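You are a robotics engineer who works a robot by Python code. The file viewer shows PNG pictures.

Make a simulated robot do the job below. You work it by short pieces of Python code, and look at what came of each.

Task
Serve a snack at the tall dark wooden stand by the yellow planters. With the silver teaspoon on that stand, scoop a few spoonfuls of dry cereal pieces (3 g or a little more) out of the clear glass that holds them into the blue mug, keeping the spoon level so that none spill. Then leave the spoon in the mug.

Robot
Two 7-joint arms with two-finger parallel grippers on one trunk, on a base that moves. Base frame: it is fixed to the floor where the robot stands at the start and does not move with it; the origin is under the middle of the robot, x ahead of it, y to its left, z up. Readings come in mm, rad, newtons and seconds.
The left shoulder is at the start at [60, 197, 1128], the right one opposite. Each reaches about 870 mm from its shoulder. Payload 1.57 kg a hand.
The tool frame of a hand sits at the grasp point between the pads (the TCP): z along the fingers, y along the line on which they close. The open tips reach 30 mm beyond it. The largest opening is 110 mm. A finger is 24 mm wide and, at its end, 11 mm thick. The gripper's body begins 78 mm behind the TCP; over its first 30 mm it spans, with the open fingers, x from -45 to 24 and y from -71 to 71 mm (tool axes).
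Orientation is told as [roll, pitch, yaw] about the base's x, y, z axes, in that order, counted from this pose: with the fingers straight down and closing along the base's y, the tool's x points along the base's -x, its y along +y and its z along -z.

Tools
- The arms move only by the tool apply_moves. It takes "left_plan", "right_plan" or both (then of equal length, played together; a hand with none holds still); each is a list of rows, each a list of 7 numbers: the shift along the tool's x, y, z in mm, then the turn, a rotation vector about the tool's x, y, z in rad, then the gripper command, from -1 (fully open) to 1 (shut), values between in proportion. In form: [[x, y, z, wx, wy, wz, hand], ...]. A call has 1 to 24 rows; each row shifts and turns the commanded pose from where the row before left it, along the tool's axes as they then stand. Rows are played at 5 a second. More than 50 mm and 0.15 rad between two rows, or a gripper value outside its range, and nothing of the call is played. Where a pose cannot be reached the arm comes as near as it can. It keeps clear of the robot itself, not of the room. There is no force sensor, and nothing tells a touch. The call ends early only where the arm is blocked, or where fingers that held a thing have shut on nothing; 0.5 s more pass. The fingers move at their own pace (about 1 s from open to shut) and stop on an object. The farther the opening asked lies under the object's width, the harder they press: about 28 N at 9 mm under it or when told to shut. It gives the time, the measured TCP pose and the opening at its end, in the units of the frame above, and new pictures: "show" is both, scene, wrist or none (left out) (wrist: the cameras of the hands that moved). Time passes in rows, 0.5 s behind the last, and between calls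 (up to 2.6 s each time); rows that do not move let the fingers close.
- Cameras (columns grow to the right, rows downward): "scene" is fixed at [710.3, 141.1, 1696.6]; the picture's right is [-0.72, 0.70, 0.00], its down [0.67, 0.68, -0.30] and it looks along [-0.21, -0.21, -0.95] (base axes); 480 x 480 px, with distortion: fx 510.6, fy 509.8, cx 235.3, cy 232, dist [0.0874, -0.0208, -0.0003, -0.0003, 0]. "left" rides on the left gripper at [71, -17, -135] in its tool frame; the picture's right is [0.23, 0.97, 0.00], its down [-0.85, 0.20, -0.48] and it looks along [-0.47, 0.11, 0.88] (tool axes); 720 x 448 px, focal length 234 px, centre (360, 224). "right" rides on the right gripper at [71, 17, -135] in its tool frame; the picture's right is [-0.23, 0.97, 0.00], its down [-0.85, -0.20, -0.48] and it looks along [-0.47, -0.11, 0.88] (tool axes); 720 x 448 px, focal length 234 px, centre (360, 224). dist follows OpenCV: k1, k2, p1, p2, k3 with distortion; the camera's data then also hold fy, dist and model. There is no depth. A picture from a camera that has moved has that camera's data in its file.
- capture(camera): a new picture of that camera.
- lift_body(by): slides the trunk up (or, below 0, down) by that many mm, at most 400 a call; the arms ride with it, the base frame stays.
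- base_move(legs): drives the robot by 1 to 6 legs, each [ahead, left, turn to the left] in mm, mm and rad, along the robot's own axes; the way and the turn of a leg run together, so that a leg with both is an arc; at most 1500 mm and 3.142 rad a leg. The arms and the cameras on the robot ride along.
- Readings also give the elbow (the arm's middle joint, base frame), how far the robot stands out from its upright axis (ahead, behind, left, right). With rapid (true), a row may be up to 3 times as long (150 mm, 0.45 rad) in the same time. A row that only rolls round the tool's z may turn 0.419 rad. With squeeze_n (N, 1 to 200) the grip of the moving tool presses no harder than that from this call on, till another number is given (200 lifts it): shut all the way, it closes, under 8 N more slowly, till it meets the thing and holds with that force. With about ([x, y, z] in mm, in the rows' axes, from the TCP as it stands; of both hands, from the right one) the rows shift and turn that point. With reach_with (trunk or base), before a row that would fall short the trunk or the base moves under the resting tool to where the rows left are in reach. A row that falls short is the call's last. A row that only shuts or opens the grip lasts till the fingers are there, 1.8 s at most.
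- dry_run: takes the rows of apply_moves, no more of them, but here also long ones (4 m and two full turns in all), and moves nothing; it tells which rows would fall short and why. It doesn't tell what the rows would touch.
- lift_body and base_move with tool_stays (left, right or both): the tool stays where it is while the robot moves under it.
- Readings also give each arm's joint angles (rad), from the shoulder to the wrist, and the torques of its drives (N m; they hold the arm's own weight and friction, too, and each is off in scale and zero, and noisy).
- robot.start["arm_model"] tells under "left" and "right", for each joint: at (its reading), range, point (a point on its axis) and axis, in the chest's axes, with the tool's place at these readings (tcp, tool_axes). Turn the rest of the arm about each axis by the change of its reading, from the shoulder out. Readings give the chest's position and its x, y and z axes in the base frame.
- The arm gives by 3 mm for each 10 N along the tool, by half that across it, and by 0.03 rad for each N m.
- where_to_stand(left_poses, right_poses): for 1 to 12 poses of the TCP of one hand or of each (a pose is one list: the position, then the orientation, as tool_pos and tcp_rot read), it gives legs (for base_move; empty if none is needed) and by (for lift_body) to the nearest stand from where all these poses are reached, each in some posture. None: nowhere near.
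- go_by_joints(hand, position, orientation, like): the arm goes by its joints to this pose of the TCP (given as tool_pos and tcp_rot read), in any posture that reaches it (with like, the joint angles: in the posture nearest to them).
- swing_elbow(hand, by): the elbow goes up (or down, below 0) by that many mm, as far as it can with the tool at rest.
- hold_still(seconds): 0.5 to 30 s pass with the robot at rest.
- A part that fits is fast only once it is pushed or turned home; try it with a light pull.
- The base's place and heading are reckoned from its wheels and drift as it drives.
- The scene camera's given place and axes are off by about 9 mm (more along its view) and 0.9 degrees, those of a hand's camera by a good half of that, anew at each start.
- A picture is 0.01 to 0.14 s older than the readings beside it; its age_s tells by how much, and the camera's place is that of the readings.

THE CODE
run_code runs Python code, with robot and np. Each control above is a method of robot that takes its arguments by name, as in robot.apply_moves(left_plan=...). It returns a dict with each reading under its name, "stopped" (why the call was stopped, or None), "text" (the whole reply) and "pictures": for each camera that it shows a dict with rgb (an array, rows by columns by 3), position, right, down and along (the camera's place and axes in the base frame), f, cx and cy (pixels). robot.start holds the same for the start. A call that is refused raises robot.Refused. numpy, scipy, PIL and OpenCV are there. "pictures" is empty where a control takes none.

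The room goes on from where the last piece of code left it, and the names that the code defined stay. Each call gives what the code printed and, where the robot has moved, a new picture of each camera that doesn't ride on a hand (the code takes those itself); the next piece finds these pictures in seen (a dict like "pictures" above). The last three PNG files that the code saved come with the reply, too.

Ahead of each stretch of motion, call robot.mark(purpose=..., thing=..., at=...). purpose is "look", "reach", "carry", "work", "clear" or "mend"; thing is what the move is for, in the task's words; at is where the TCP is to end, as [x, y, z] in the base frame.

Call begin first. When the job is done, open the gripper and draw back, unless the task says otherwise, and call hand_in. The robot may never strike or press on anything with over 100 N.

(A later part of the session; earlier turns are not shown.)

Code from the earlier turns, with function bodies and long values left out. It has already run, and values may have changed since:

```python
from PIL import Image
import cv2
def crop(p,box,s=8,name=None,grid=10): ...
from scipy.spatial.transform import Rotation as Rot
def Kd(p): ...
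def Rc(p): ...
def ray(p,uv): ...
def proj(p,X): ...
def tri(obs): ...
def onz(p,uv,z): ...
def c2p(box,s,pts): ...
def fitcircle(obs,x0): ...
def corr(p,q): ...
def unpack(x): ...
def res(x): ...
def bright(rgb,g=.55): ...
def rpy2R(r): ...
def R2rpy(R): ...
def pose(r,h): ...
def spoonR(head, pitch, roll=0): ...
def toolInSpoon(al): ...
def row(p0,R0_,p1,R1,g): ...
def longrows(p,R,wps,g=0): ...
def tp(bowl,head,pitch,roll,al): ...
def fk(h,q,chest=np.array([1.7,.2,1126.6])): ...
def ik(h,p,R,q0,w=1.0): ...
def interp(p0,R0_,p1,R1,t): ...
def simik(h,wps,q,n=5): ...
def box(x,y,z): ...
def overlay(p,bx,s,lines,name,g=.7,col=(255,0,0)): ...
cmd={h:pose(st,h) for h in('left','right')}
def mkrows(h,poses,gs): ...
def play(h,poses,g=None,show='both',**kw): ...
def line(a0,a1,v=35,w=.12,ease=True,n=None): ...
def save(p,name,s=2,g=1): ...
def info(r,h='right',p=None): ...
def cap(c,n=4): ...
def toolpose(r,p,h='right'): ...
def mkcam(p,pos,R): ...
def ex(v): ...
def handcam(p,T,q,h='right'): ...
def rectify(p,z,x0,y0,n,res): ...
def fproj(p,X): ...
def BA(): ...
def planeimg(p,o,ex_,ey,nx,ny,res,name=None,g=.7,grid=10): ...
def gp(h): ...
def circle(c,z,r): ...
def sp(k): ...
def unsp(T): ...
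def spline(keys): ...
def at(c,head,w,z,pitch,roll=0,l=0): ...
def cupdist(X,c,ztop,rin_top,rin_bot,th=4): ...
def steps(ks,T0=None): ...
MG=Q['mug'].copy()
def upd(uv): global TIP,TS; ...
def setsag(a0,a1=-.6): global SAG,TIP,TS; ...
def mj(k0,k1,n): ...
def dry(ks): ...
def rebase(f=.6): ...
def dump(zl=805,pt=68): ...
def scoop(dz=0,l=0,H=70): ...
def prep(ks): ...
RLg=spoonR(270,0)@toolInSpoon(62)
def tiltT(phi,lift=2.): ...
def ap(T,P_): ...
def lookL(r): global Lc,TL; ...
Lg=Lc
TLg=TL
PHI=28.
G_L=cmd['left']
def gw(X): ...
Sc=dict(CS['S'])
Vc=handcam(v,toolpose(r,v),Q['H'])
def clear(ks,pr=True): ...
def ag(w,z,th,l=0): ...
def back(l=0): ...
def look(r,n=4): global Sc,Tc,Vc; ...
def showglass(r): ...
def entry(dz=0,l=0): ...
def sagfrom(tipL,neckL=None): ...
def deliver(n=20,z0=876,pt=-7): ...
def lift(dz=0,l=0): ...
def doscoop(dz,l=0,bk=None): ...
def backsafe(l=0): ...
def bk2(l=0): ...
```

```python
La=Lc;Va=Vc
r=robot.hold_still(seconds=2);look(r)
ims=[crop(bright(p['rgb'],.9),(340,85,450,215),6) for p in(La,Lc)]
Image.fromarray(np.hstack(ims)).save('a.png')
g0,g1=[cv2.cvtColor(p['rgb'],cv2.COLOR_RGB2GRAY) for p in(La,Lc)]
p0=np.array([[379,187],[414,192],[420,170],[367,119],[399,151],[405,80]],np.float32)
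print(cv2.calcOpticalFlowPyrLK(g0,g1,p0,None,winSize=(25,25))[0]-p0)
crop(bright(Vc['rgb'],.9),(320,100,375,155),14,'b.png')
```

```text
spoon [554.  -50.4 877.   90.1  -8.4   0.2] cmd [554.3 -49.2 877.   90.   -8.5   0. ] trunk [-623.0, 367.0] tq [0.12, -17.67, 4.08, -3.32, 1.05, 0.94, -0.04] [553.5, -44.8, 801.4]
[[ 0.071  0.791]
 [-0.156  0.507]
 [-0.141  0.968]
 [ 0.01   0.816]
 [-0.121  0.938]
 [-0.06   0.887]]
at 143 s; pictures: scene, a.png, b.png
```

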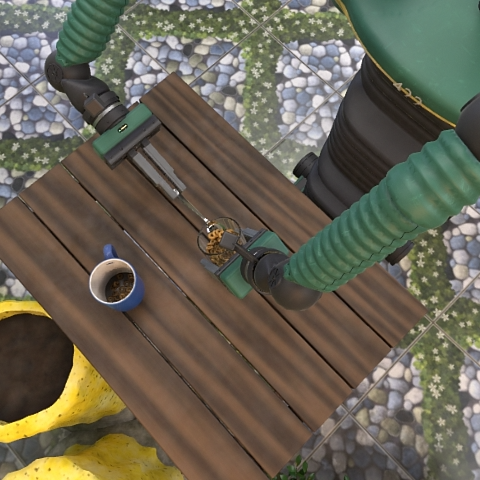

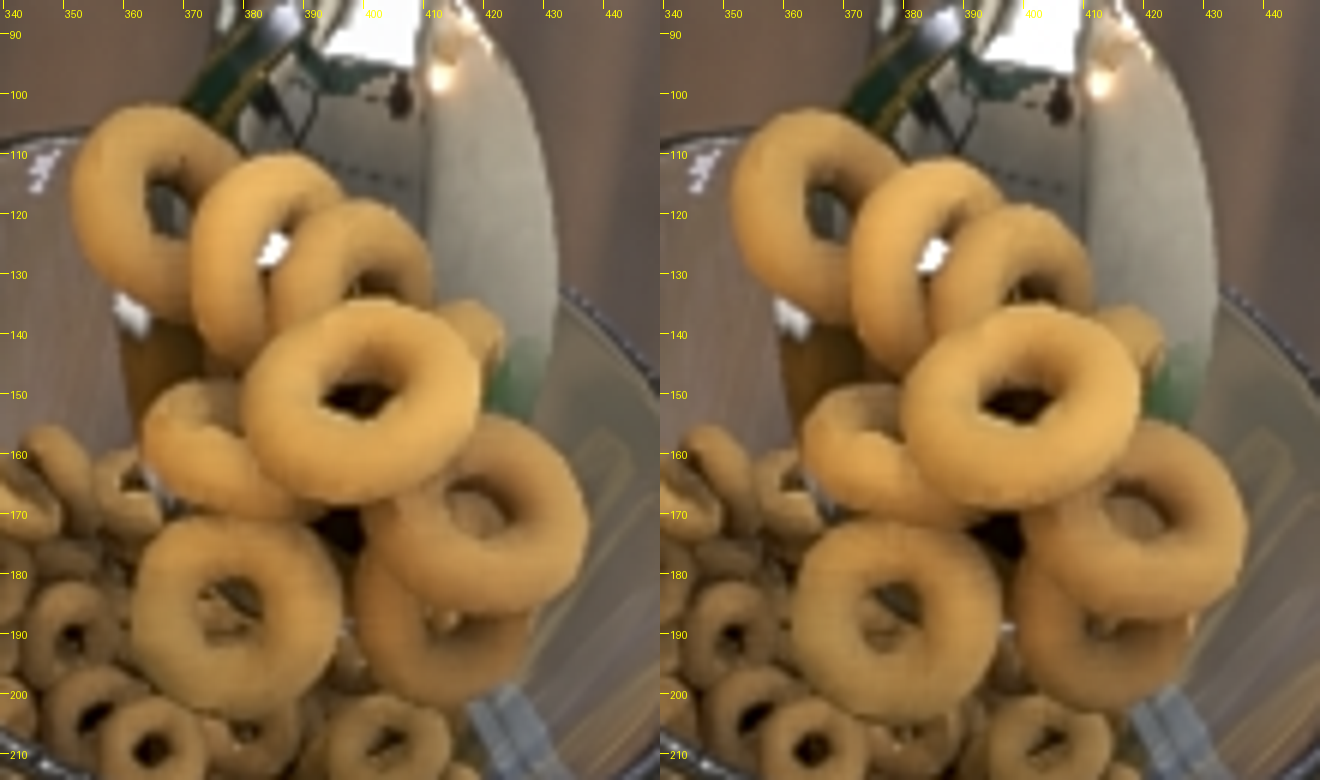

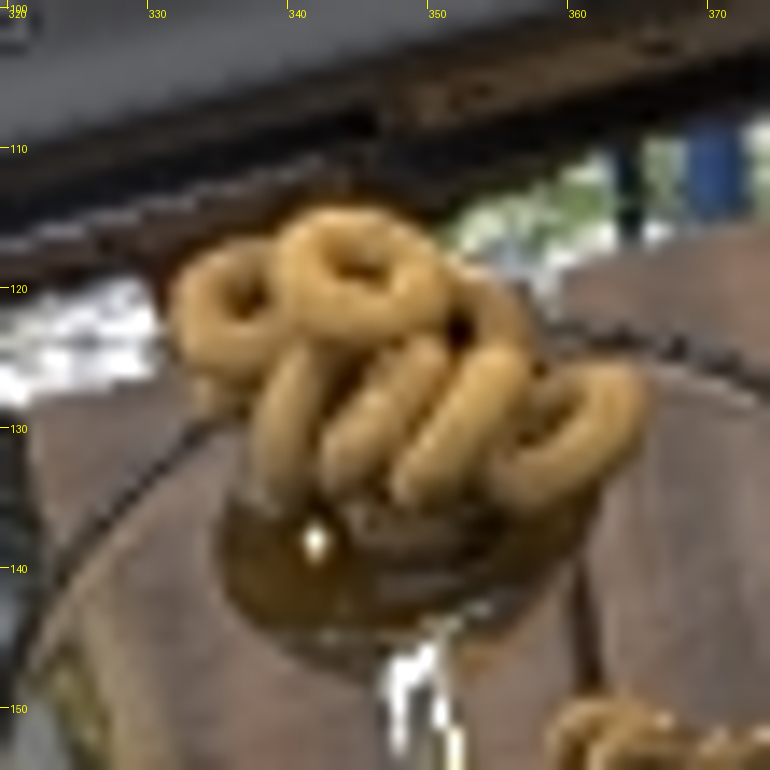

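```python
print(setsag(33,-.6));rebase(.5);L11=Lc
r=deliver(n=22,z0=875,pt=-7.5)
```

```text
(array([347.6, 121.8, 348.9, 146.3]), array([26.7, -0.1, 92.3]))
41 [13.1  6.7 63.  28.3] [19 32 32  3] (np.float64(11.65527597749446), np.float64(0.14143863942242307)) every row is in reach
t 149.1 pos [ 658.4 -242.8  863.1] err [ 0.8 -2.1 -0.2] [-0.004 -0.    -0.003] open 7.9 q [0.86 1.5  0.7  1.15 0.78 0.93 0.83] None
t 149.8 pos [ 661.7 -242.2  863.1] err [ 1.5 -0.9 -0.1] [-0.002  0.002 -0.004] open 7.9 q [0.86 1.5  0.7  1.16 0.79 0.91 0.83] None
t 153.4 pos [ 726.4 -179.5  945.5] err [ 0.4 -2.4  3.2] [-0.002 -0.004 -0.001] open 7.9 q [0.03 1.21 0.09 0.54 0.02 1.19 1.13] None
spoon [ 736.2 -124.9  810.7   85.4   64.1  -31.6] cmd [ 735.2 -123.9  808.    86.    64.   -31. ] trunk [-623.0, 367.0] tq [0.3, -19.9, 0.21, -7.37, 0.18, -0.16, -0.01] [553.4, -44.4, 801.4]
at 154 s; pictures: scene, a.png, b.png
```

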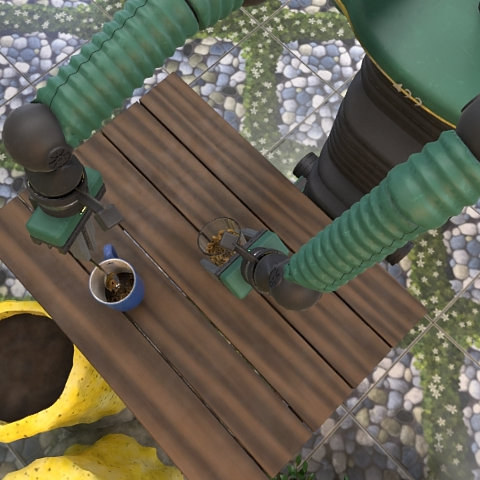

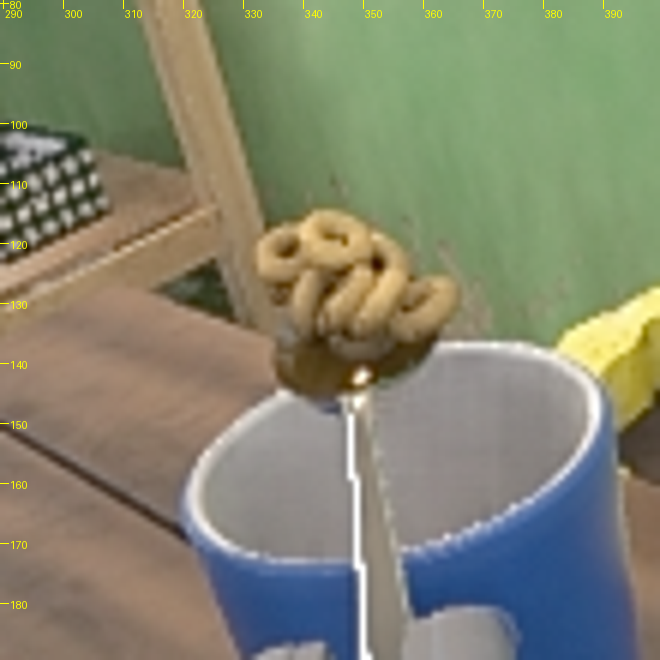

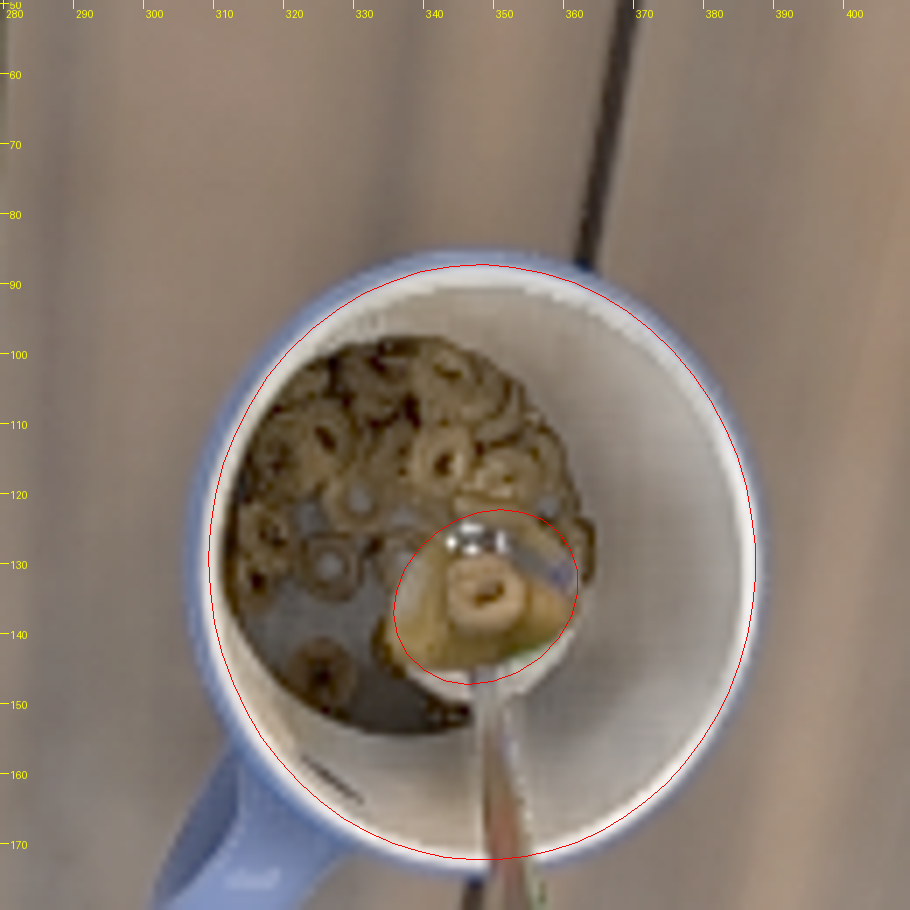

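```python
t=np.arange(1,10)/9;s=t*t*(3-2*t)
ps=[ap(tiltT(PHI*(1-a),3),G_L) for a in s]+[ap(tiltT(0,1.5),G_L),ap(tiltT(0,0),G_L)]
robot.mark(purpose='carry',thing='set the clear glass back upright',at=[float(v) for v in G_L[0]])
r=play('left',ps,show=None);lookL(r);print(TL[0]-TLg[0],Rot.from_matrix(TL[1]@TLg[1].T).as_rotvec(),r['left_joint torques'])
Image.fromarray(np.hstack([crop(bright(p['rgb'],.7),(220,20,500,280),3) for p in(Lg,Lc)])).save('a.png')
```

```text
t 156.1 pos [553.6 -21.  786.4] err [ 0.6 -1.8 -0.6] [ 0.    -0.     0.001] open 74.7 q [0.16 1.38 0.25 1.29 1.08 0.99 0.61] None
[ 0.448 -2.334 -0.567] [ 0.003 -0.006 -0.005] [0.19, -23.08, 4.25, -1.29, 0.64, 2.02, 0.06]
at 156 s; pictures: scene, a.png
```

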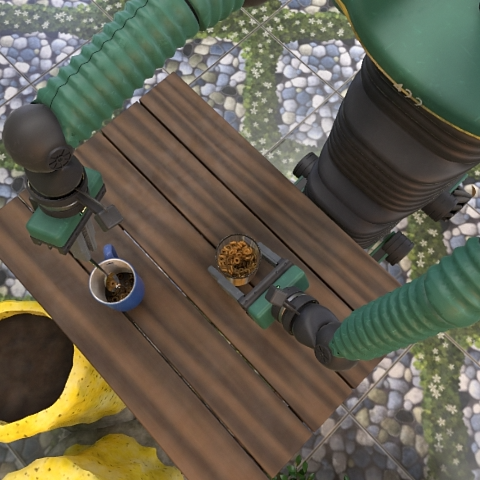

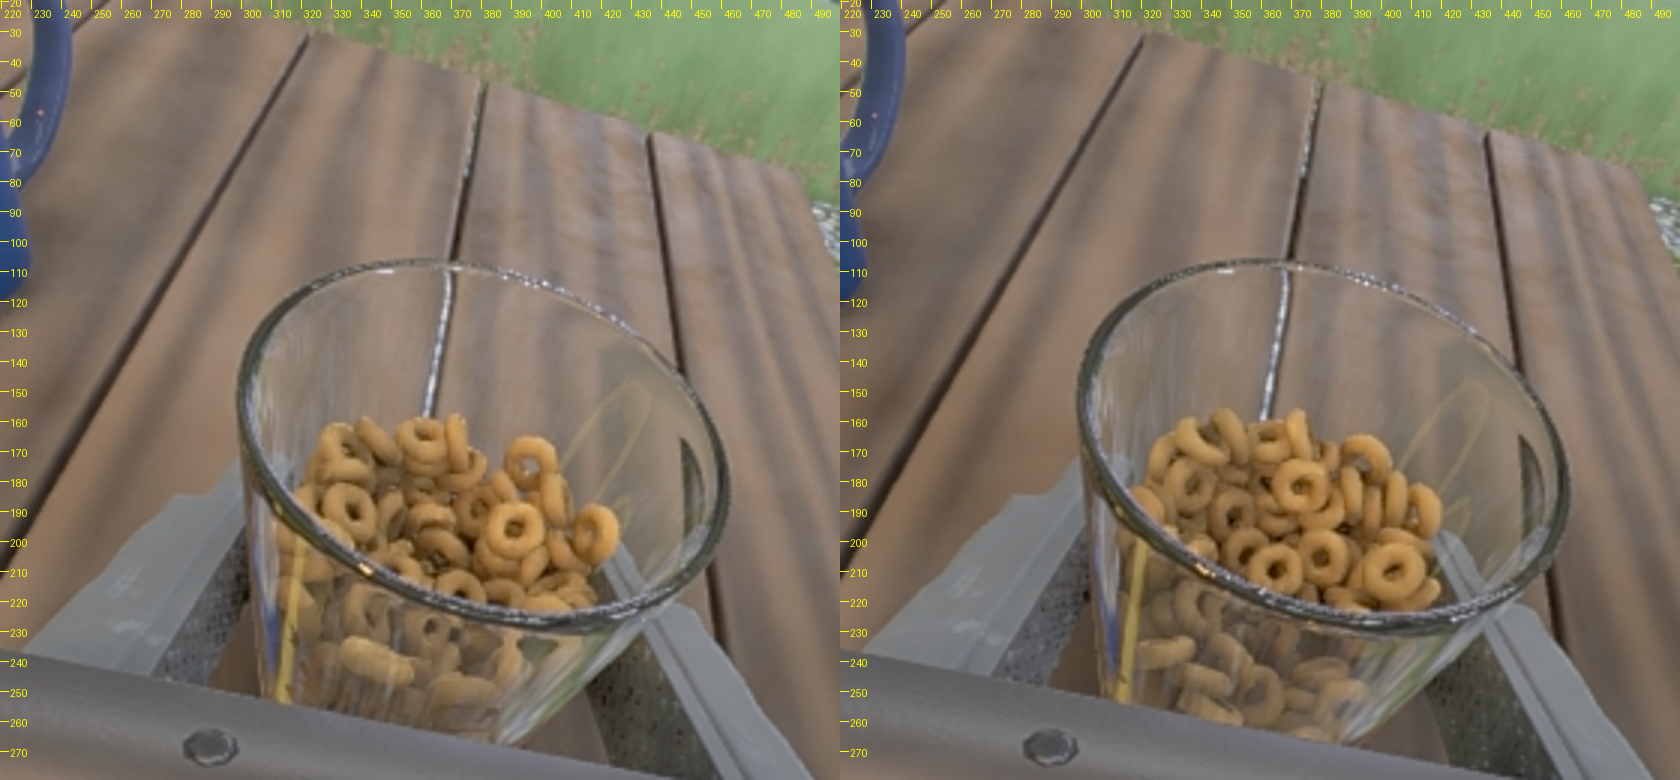

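```python
c0_=cmd['left'];b1=(c0_[0]-90*RLg[:,2],c0_[1]);b2=(b1[0]+[0,80,100],c0_[1])
robot.mark(purpose='clear',thing='clear glass',at=[float(v) for v in b2[0]])
ps=[c0_]+[interp(*c0_,*b1,a) for a in(.1,.3,.62,1)]+[interp(*b1,*b2,a) for a in(.3,.6,.85,1)]
r=play('left',ps,g=-1,show=None)
setsag(33.8,-.6);rebase(.7)
ks=mj(unsp(cmd['right']),at(MG,86,13,766,66,-30),7);clear(ks)
if 'every' in dry(ks):
    robot.mark(purpose='carry',thing='silver teaspoon into the blue mug',at=[float(v) for v in sp(ks[-1])[0]])
    r=play('right',[sp(k) for k in ks],g=1,show=None);GT=(np.zeros(3),np.eye(3));ls=look(r)
    overlay(Vc,(270,50,420,200),6,ls,'b.png',g=.55);overlay(Sc,(60,220,160,320),8,ls,'a.png');save(Lc,'c.png')
```

```text
t 158.9 pos [551.4 141.9 926.6] err [-1.6  1.7 -2.7] [ 0.002  0.002 -0.002] open 109.9 q [0.41 1.04 0.14 1.4  0.92 1.32 0.73] None
[ 736.7 -125.7  806.8   84.7   64.8  -32.2] [ 20.2  16.9  67.5 134. ]
[ 736.5 -125.   800.7   84.9   65.   -31.8] [ 19.8  14.6  61.5 130. ]
[ 736.2 -124.   792.2   85.2   65.2  -31.4] [ 19.2  11.5  53.3 124.8]
[ 736.  -122.9  783.    85.5   65.5  -30.9] [ 18.5   8.3  44.3 119.6]
[ 735.7 -121.9  774.6   85.7   65.8  -30.5] [ 17.8   5.4  36.1 115.2]
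[ 735.5 -121.2  768.4   85.9   65.9  -30.1] [ 17.3   3.3  30.2 112. ]
[ 735.4 -120.9  766.    86.    66.   -30. ] [ 17.1   2.4  27.8 110.7]
t 161.3 pos [ 725.2 -169.7  902. ] err [-1.6 -0.1 -0.2] [ 0.006 -0.002  0.002] open 7.9 q [0.01 1.29 0.07 0.52 0.01 1.15 1.15] None
spoon [ 733.3 -120.1  765.3   85.9   65.7  -30.3] cmd [ 735.4 -120.9  766.    86.    66.   -30. ] trunk [-623.0, 367.0] tq [0.05, -21.16, 0.18, -6.76, 0.15, -0.28, -0.05] [551.4, 141.6, 926.6]
at 162 s; pictures: scene, b.png, a.png, c.png
```

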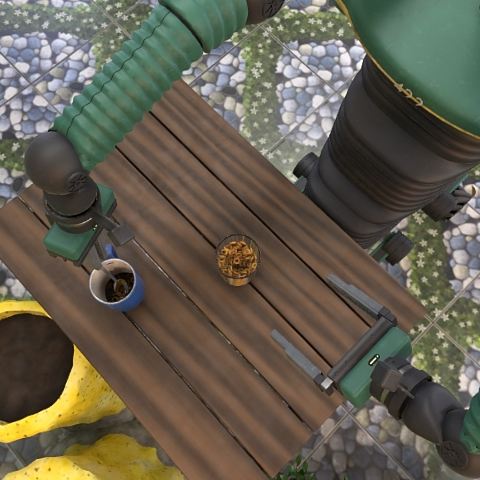

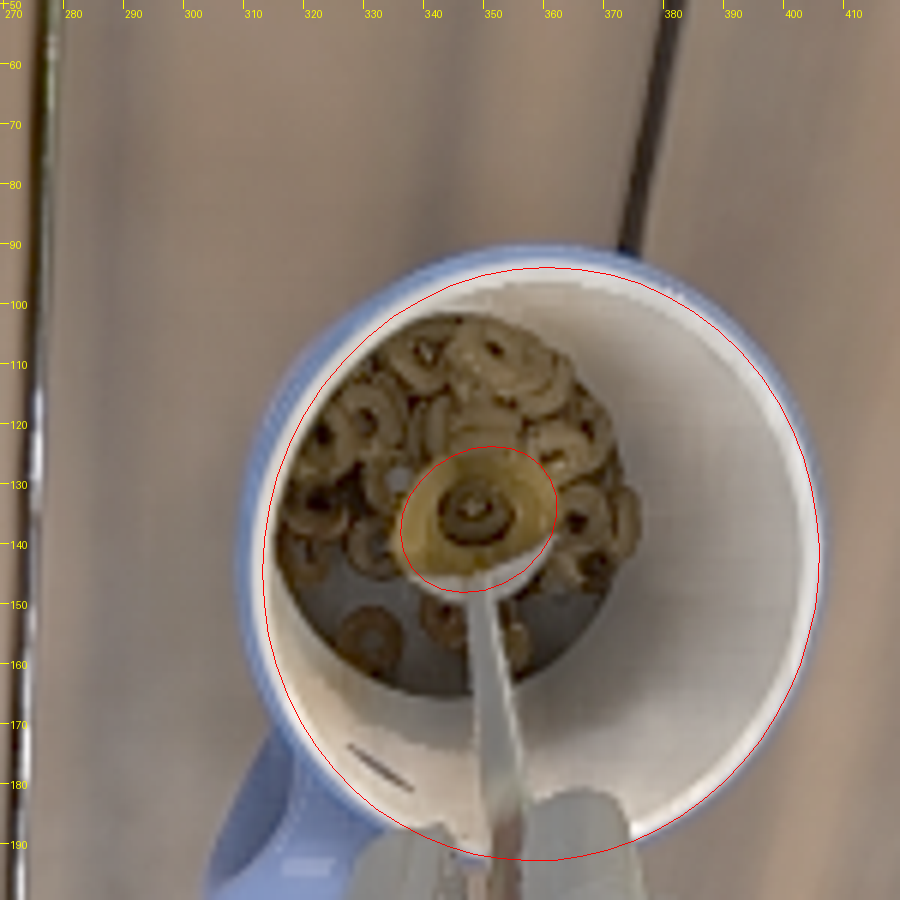

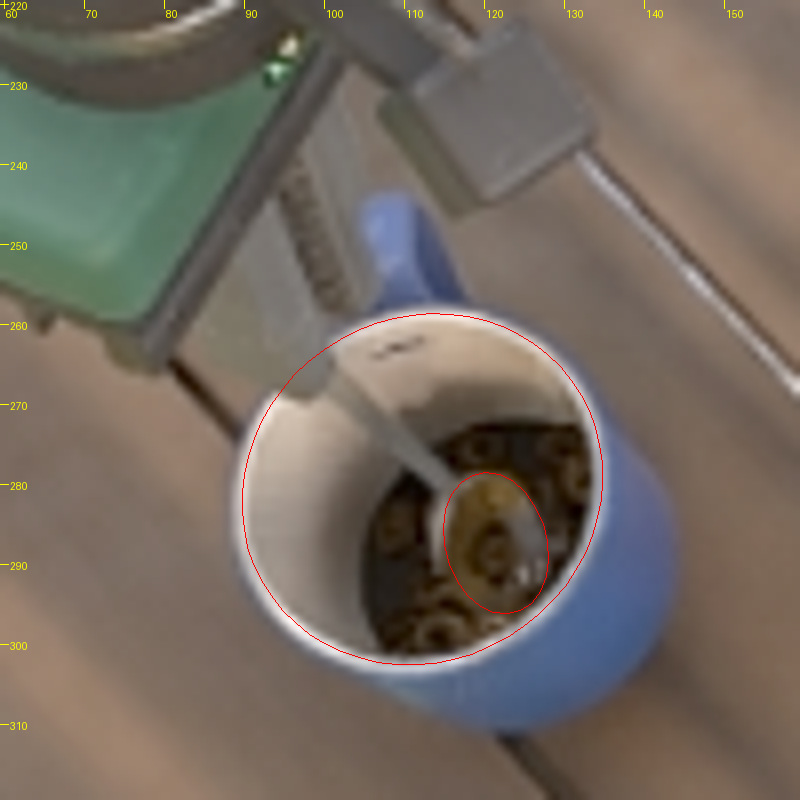

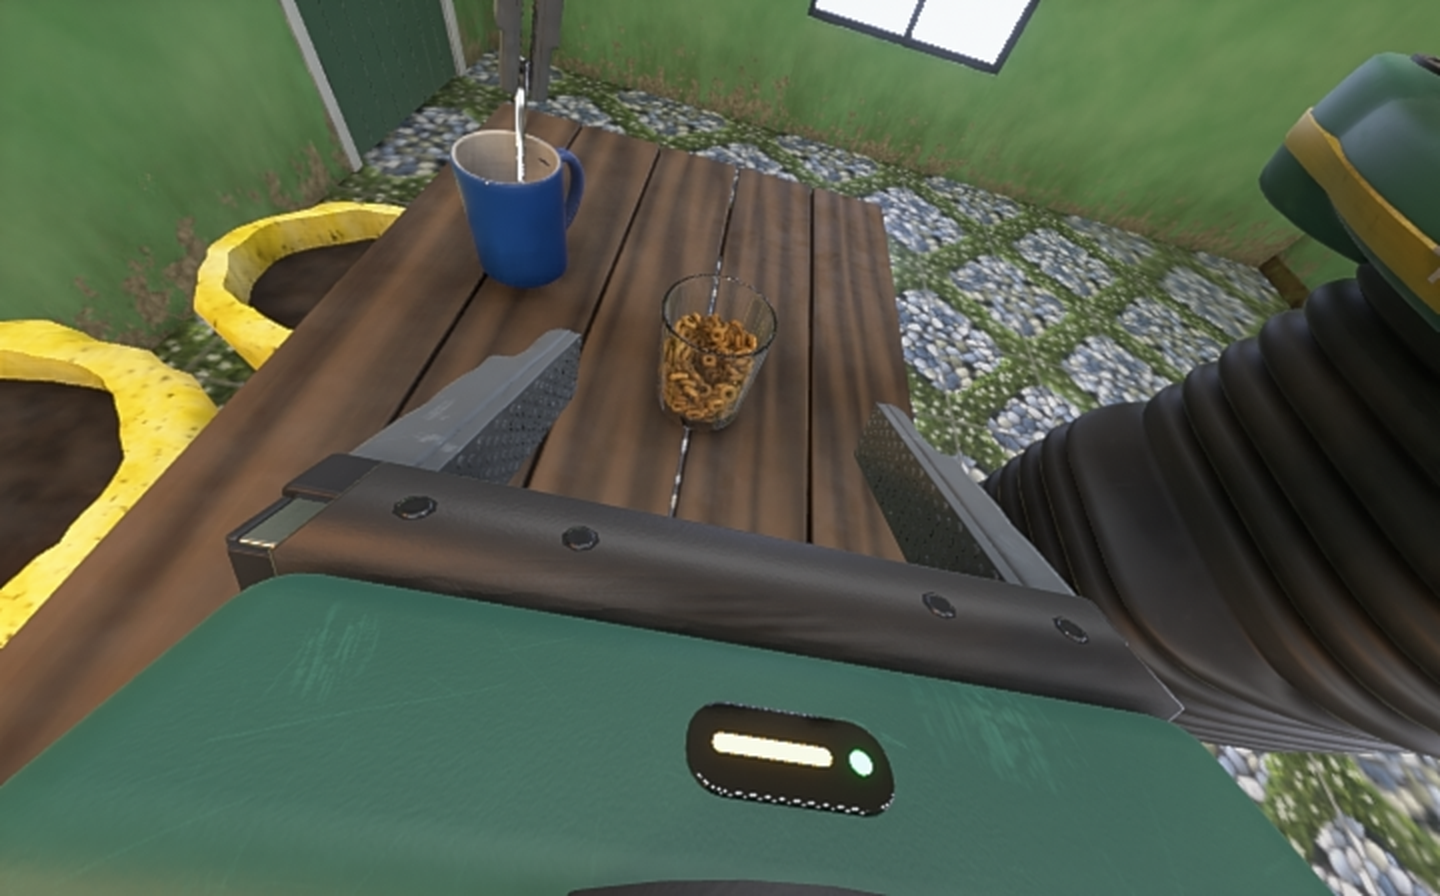

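```python
c0_=cmd['right'];c1=(c0_[0]+[0,1,-4],c0_[1]);b1=(c1[0]+[-8,0,55],c0_[1]);b2=(c1[0]+[-110,-50,130],c0_[1])
ps=[c1,c1,c1]+[interp(*c1,*b1,a) for a in(.2,.55,1)]+[interp(*b1,*b2,a) for a in(.2,.45,.7,.9,1)]
gs=[1,.65,.45,.4,.2,-.1,-.4,-.7,-1,-1,-1]
d=robot.dry_run(right_plan=mkrows('right',ps,gs))['text'];print(d)
if 'every' in d:
    robot.mark(purpose='clear',thing='silver teaspoon',at=[float(v) for v in b2[0]])
    r=play('right',ps,g=gs,show=None);ls=look(r)
    save(Vc,'b.png',g=.7);overlay(Sc,(60,170,320,350),5,ls[1:],'a.png');crop(bright(Lc['rgb'],.7),(190,20,460,240),5,'c.png')
```

```text
every row is in reach
t 165.5 pos [ 613.3 -218.5 1029.3] err [-3.5  0.1  1.1] [ 0.002 -0.001  0.   ] open 109.6 q [0.13 0.62 0.08 1.36 0.05 0.98 1.05] None
spoon [ 622.1 -169.2  892.    85.8   65.9  -30.3] cmd [ 625.4 -169.9  892.    86.    66.   -30. ] trunk [-623.0, 367.0] tq [0.52, -15.27, -0.09, -6.72, 0.12, -0.13, -0.06] [551.3, 141.5, 926.7]
at 166 s; pictures: scene, b.png, a.png, c.png
```

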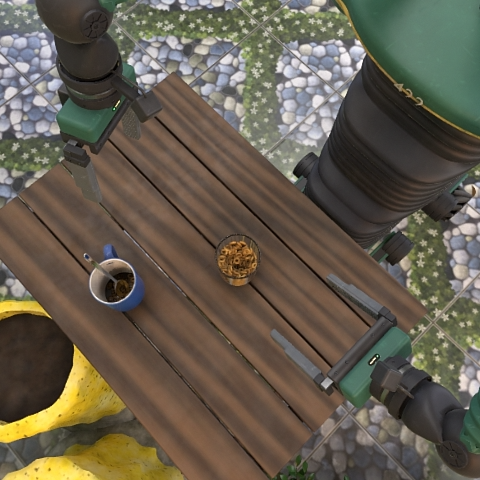

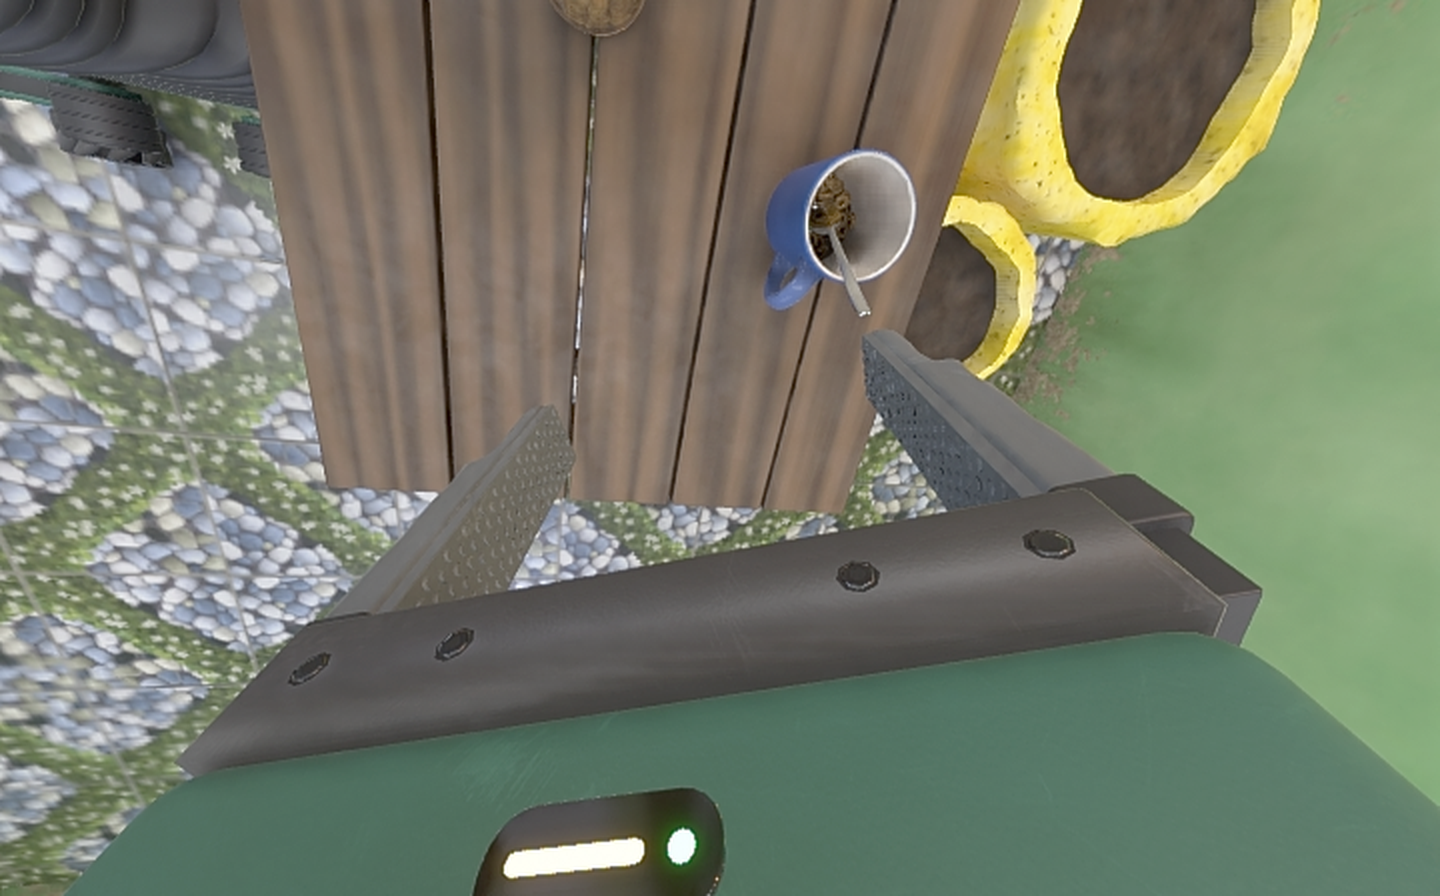

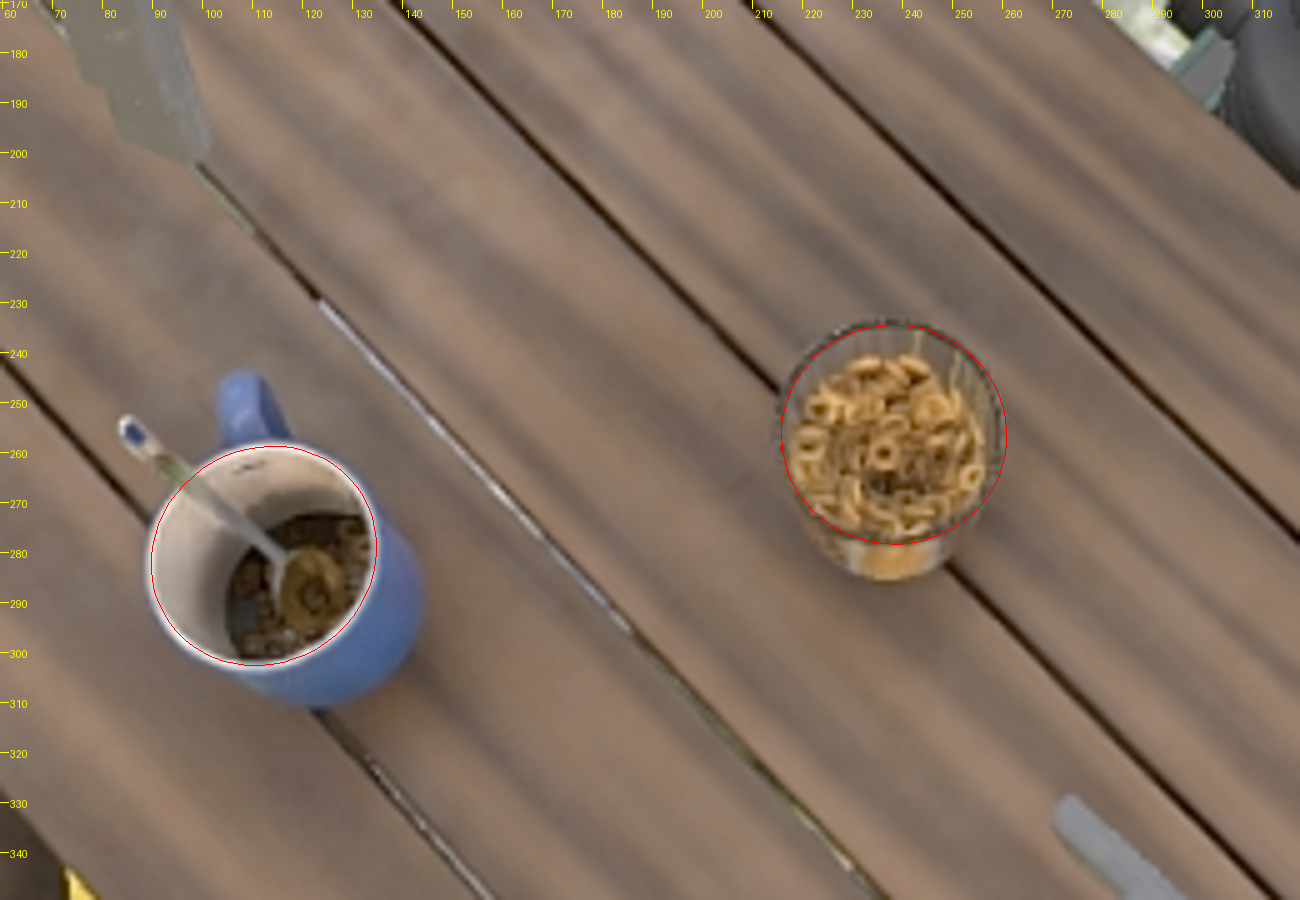

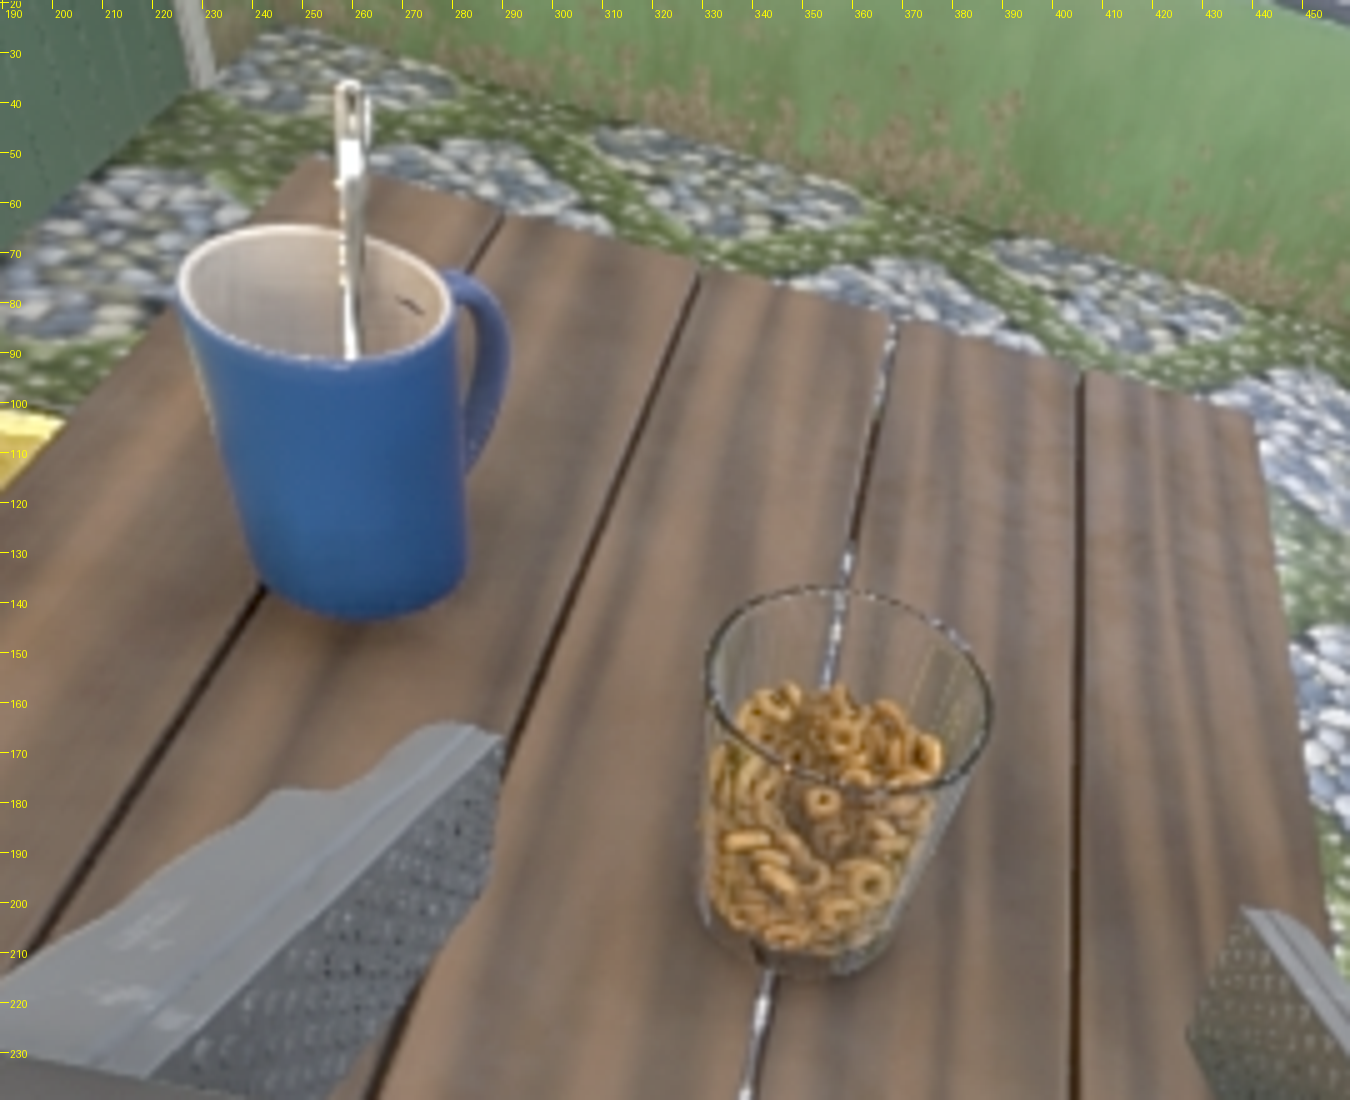

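Request:
hand_in()

```text
Handed in.
```

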